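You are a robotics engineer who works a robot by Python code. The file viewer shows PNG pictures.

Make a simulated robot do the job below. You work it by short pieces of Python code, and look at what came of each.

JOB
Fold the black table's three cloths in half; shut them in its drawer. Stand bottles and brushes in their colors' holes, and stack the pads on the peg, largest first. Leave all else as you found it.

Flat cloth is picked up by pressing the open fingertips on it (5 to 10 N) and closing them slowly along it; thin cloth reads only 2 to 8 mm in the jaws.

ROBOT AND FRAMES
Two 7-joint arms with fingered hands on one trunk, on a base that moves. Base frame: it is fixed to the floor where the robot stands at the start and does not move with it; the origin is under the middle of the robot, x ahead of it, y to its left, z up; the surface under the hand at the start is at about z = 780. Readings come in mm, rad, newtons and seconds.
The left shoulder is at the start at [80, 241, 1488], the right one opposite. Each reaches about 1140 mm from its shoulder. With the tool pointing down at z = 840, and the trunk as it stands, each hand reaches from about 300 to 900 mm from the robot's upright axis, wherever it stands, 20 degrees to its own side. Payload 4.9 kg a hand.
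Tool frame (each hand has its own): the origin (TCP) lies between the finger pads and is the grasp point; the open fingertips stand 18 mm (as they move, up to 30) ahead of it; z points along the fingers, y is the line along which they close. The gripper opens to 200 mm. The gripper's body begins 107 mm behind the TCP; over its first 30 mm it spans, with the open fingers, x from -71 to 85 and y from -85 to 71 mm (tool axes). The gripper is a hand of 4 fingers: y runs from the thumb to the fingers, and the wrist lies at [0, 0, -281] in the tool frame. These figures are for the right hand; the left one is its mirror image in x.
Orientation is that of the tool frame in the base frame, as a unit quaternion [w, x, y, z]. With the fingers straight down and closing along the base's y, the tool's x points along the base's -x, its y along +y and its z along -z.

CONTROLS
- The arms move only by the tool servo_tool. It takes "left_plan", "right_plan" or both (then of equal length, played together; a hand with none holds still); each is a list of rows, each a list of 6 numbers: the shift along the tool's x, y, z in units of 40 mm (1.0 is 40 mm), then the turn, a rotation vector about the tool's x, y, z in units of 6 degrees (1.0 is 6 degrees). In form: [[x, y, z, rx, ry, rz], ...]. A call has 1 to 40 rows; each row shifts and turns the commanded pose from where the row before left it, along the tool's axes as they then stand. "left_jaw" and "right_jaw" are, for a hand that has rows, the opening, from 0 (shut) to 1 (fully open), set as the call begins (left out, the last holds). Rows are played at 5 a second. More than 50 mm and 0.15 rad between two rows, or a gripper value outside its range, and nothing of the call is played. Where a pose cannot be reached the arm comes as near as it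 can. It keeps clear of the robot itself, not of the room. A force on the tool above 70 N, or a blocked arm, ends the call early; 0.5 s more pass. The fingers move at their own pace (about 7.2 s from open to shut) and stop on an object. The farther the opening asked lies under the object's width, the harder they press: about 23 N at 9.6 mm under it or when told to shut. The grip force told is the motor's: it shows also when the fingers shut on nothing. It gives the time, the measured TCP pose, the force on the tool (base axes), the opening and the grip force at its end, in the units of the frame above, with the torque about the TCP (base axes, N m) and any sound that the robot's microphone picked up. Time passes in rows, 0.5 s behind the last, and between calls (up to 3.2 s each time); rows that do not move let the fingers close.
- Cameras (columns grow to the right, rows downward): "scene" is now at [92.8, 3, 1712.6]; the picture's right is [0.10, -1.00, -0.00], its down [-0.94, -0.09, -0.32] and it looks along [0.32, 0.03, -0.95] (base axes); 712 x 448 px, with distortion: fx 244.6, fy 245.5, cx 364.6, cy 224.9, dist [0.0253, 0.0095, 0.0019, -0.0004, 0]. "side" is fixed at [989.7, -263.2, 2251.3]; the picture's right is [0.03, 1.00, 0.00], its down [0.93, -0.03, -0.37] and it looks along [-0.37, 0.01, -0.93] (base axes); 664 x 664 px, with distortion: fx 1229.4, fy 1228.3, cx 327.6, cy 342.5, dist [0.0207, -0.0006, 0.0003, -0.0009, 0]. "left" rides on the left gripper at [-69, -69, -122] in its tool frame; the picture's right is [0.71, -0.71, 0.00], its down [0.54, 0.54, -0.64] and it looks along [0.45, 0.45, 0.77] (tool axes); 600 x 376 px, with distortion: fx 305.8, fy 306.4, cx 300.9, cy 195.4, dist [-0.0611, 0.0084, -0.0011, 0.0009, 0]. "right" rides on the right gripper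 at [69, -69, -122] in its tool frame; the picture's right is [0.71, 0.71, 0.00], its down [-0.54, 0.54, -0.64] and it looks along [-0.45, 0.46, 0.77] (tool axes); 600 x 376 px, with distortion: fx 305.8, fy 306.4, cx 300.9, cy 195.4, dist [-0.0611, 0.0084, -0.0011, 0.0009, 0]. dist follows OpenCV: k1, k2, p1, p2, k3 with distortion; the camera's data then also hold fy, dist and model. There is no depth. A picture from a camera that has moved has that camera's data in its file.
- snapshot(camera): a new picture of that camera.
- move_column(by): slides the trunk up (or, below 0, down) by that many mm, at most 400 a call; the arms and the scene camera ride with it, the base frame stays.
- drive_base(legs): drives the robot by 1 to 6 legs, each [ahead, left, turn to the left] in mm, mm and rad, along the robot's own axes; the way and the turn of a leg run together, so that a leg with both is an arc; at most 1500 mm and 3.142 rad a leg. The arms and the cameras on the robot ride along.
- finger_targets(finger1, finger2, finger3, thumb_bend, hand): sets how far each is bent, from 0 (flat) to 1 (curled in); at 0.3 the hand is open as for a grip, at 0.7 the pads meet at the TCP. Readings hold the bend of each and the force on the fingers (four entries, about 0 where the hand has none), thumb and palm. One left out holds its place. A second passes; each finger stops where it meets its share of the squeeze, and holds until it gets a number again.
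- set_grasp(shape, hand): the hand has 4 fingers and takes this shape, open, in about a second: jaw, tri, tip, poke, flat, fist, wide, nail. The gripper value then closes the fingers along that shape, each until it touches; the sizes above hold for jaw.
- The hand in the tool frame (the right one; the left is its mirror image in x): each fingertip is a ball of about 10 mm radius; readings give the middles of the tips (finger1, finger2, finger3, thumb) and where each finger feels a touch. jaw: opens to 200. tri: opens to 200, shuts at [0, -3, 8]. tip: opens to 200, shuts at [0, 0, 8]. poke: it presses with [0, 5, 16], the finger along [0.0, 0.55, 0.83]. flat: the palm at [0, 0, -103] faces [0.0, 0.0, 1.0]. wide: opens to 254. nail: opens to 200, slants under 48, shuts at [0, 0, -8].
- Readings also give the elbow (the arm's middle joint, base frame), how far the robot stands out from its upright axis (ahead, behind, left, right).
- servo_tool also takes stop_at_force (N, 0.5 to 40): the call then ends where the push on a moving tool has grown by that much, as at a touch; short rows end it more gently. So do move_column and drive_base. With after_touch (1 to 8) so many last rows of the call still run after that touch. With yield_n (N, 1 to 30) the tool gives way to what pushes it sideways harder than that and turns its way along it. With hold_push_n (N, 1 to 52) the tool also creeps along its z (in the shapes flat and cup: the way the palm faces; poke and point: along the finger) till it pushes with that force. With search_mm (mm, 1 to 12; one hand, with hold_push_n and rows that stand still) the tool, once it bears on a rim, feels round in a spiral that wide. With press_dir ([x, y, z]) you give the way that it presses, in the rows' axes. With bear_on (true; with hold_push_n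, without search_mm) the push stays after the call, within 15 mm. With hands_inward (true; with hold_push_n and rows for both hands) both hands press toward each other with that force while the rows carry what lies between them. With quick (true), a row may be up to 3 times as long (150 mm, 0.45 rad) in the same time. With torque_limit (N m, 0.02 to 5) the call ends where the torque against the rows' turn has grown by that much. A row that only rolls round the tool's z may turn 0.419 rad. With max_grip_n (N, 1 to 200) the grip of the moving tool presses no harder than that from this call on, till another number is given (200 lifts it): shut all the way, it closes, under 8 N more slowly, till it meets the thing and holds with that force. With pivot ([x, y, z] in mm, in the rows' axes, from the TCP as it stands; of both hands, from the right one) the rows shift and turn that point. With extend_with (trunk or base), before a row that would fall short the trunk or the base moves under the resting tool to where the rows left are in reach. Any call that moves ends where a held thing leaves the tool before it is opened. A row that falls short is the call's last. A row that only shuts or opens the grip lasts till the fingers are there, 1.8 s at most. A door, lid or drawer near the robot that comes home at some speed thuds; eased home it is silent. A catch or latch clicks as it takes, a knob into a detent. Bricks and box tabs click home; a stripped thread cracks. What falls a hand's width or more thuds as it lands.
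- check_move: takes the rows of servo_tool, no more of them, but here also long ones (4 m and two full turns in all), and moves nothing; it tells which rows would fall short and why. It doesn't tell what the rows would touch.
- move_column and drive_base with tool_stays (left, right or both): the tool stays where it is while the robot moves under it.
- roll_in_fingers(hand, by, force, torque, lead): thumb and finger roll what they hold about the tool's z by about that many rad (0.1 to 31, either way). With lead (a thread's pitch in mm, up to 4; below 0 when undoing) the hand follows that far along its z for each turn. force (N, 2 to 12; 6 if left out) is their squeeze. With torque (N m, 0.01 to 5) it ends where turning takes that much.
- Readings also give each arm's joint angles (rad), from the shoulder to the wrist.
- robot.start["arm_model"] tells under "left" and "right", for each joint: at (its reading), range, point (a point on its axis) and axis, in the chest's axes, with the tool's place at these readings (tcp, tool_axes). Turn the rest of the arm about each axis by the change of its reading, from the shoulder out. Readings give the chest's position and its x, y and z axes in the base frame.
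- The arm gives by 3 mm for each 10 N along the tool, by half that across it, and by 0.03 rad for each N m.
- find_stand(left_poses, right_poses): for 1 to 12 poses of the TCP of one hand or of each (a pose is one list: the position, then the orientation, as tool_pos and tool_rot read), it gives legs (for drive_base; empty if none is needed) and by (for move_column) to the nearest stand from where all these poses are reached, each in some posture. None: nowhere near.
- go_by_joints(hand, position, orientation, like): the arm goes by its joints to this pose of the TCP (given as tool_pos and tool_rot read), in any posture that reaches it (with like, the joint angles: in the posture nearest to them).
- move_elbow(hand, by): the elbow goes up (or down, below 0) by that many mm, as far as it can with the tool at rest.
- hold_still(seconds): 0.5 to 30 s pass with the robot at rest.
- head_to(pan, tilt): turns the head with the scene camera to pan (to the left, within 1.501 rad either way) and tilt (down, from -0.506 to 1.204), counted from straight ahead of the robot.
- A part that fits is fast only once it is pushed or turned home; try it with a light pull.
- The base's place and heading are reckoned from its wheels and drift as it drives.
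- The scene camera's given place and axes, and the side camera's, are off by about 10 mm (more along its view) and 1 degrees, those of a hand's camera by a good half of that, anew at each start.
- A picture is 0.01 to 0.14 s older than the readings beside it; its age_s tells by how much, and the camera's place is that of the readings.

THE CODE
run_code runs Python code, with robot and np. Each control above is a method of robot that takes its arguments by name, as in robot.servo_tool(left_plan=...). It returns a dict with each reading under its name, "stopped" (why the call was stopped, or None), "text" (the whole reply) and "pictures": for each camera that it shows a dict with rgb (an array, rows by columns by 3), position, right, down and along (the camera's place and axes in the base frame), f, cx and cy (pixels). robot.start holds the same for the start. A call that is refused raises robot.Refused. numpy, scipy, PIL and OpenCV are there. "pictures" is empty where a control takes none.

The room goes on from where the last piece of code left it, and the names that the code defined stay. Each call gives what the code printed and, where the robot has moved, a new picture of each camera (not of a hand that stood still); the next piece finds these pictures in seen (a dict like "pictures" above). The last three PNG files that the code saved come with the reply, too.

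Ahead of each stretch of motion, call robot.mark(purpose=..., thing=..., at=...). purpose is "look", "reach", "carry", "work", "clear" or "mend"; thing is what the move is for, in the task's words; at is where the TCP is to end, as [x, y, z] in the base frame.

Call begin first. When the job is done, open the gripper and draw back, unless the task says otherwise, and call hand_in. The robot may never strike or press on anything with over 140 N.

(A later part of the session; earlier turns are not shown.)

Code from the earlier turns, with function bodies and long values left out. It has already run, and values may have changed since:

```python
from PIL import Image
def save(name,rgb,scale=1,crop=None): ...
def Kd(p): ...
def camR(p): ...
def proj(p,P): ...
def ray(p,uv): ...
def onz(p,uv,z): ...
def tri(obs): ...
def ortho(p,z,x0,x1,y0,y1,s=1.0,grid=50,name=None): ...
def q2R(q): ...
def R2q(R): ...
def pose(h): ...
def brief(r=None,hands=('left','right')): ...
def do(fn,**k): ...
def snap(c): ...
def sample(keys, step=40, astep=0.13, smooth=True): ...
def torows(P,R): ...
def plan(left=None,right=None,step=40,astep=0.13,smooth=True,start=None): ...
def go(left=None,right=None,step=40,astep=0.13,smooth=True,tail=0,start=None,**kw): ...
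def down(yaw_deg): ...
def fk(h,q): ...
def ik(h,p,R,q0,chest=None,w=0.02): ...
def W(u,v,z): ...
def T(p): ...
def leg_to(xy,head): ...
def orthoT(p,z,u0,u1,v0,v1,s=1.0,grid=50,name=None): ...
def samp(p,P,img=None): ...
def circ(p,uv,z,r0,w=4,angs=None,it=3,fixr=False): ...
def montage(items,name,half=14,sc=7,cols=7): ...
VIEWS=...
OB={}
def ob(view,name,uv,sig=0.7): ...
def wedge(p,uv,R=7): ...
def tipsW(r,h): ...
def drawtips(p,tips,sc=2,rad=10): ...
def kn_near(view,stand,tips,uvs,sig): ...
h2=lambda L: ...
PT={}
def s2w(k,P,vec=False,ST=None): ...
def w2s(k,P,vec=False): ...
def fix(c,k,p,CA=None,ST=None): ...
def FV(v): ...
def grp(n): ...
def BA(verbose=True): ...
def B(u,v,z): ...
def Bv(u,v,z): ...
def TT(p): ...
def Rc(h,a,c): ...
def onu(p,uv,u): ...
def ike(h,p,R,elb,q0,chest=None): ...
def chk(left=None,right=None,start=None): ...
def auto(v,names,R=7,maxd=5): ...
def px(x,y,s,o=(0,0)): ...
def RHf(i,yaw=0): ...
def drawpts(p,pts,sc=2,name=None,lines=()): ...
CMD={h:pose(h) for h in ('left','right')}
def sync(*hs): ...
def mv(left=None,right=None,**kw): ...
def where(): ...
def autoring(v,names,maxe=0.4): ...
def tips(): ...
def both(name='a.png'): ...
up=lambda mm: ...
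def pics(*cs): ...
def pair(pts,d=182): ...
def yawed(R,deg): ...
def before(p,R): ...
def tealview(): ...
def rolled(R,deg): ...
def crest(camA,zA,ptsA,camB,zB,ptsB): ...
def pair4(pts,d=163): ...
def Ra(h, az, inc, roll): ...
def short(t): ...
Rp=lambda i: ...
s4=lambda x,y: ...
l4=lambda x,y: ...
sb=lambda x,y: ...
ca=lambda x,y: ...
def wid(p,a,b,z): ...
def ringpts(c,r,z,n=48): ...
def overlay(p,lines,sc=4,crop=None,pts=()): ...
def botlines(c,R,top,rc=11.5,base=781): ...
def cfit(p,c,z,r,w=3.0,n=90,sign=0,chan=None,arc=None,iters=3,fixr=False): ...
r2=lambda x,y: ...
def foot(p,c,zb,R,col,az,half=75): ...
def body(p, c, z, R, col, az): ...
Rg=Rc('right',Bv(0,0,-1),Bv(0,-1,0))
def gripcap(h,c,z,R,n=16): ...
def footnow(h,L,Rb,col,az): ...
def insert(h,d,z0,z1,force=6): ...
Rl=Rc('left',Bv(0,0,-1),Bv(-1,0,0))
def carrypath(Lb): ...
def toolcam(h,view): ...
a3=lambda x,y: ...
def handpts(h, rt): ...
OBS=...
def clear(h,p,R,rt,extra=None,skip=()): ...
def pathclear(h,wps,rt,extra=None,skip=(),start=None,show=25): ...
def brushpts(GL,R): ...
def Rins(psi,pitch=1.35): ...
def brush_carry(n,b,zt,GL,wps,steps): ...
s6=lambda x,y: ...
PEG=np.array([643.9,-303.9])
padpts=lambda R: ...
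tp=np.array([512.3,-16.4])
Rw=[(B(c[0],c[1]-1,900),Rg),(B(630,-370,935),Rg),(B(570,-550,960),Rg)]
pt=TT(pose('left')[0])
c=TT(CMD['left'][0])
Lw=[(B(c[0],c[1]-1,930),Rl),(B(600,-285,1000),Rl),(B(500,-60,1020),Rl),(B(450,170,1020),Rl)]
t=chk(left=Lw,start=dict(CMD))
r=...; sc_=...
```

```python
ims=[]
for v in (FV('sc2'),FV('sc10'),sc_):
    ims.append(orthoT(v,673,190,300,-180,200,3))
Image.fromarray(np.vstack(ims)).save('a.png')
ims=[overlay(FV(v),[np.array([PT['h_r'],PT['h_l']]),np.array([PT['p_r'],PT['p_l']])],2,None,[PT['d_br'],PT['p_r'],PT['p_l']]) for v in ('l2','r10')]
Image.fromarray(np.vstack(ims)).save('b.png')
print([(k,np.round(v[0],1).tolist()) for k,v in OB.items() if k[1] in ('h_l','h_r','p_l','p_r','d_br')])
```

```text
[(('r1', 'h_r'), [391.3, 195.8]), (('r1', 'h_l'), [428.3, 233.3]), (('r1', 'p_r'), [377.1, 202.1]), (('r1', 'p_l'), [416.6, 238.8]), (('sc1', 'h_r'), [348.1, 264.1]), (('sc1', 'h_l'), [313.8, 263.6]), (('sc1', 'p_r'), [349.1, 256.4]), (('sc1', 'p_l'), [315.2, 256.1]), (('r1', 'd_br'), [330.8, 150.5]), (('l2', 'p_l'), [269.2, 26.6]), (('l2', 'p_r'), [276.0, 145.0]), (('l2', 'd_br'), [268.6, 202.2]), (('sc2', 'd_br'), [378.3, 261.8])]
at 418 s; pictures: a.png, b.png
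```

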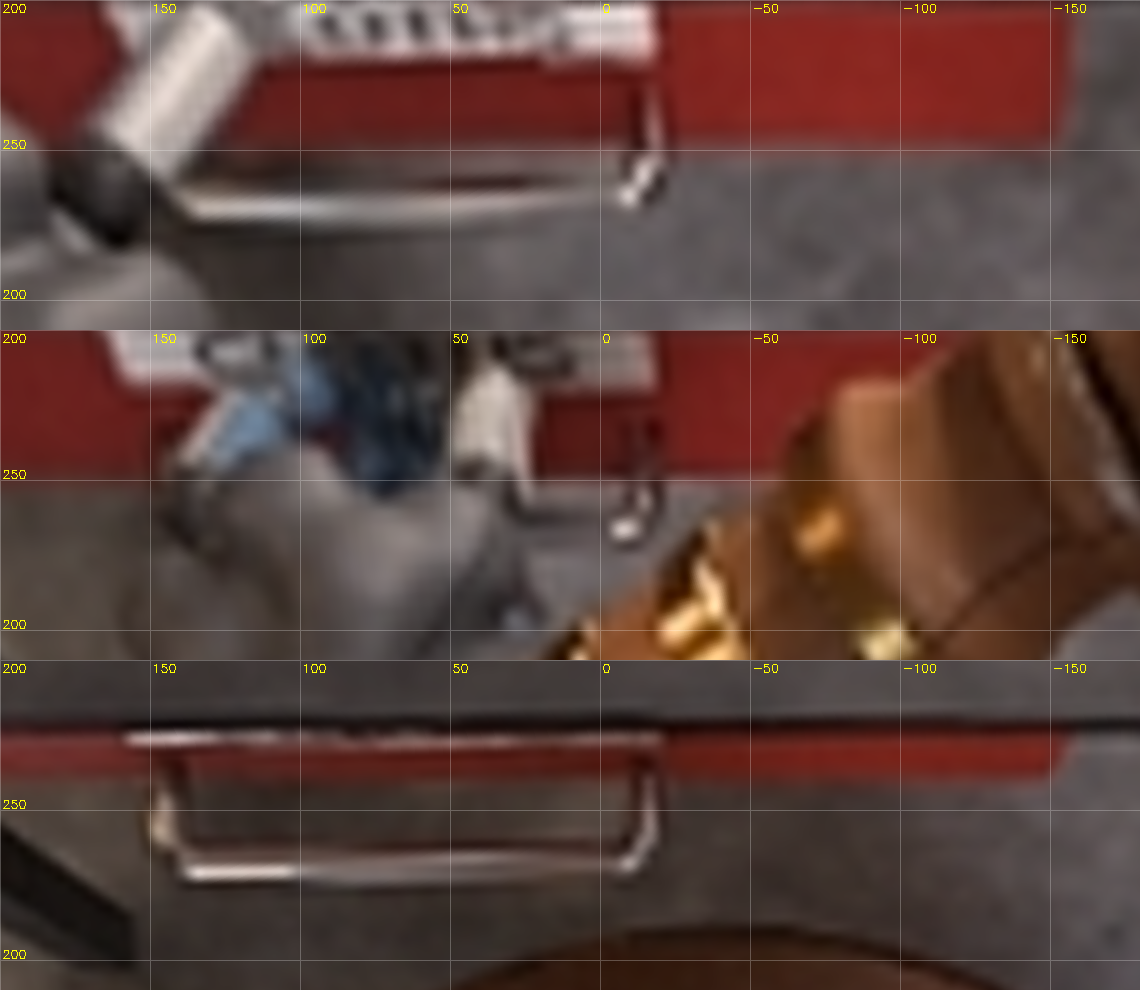

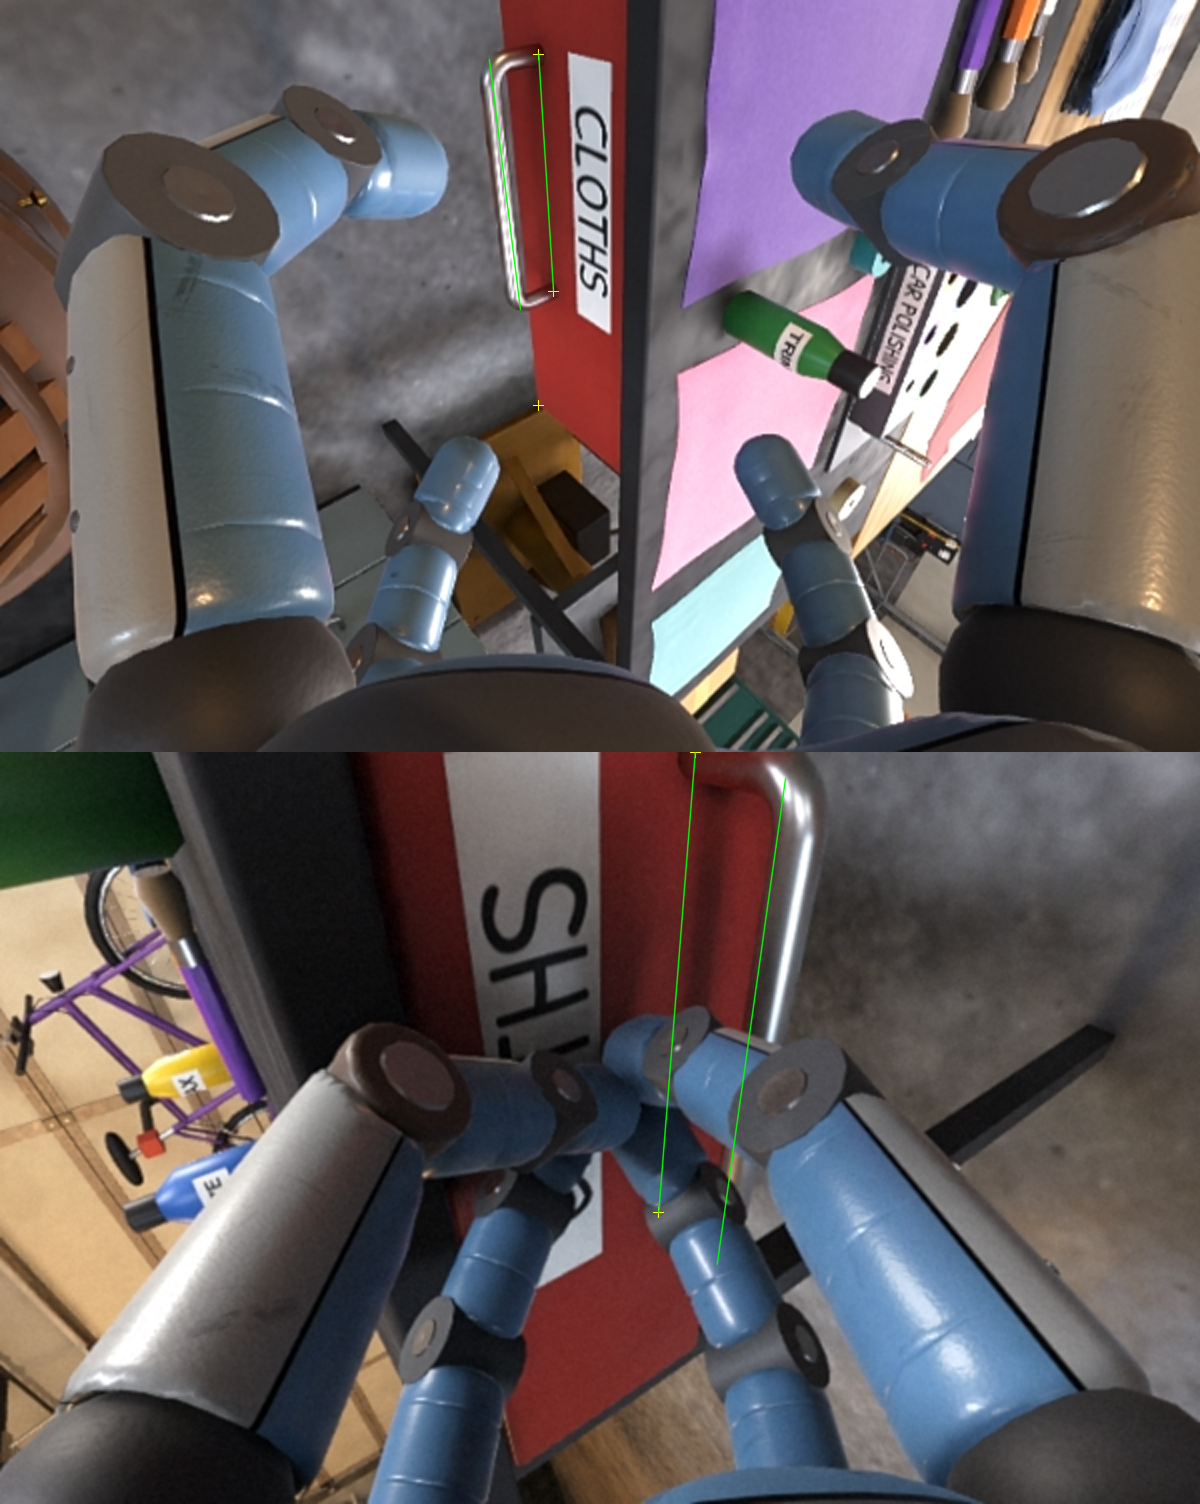

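Request:
hand_in()

```text
Handed in.
```

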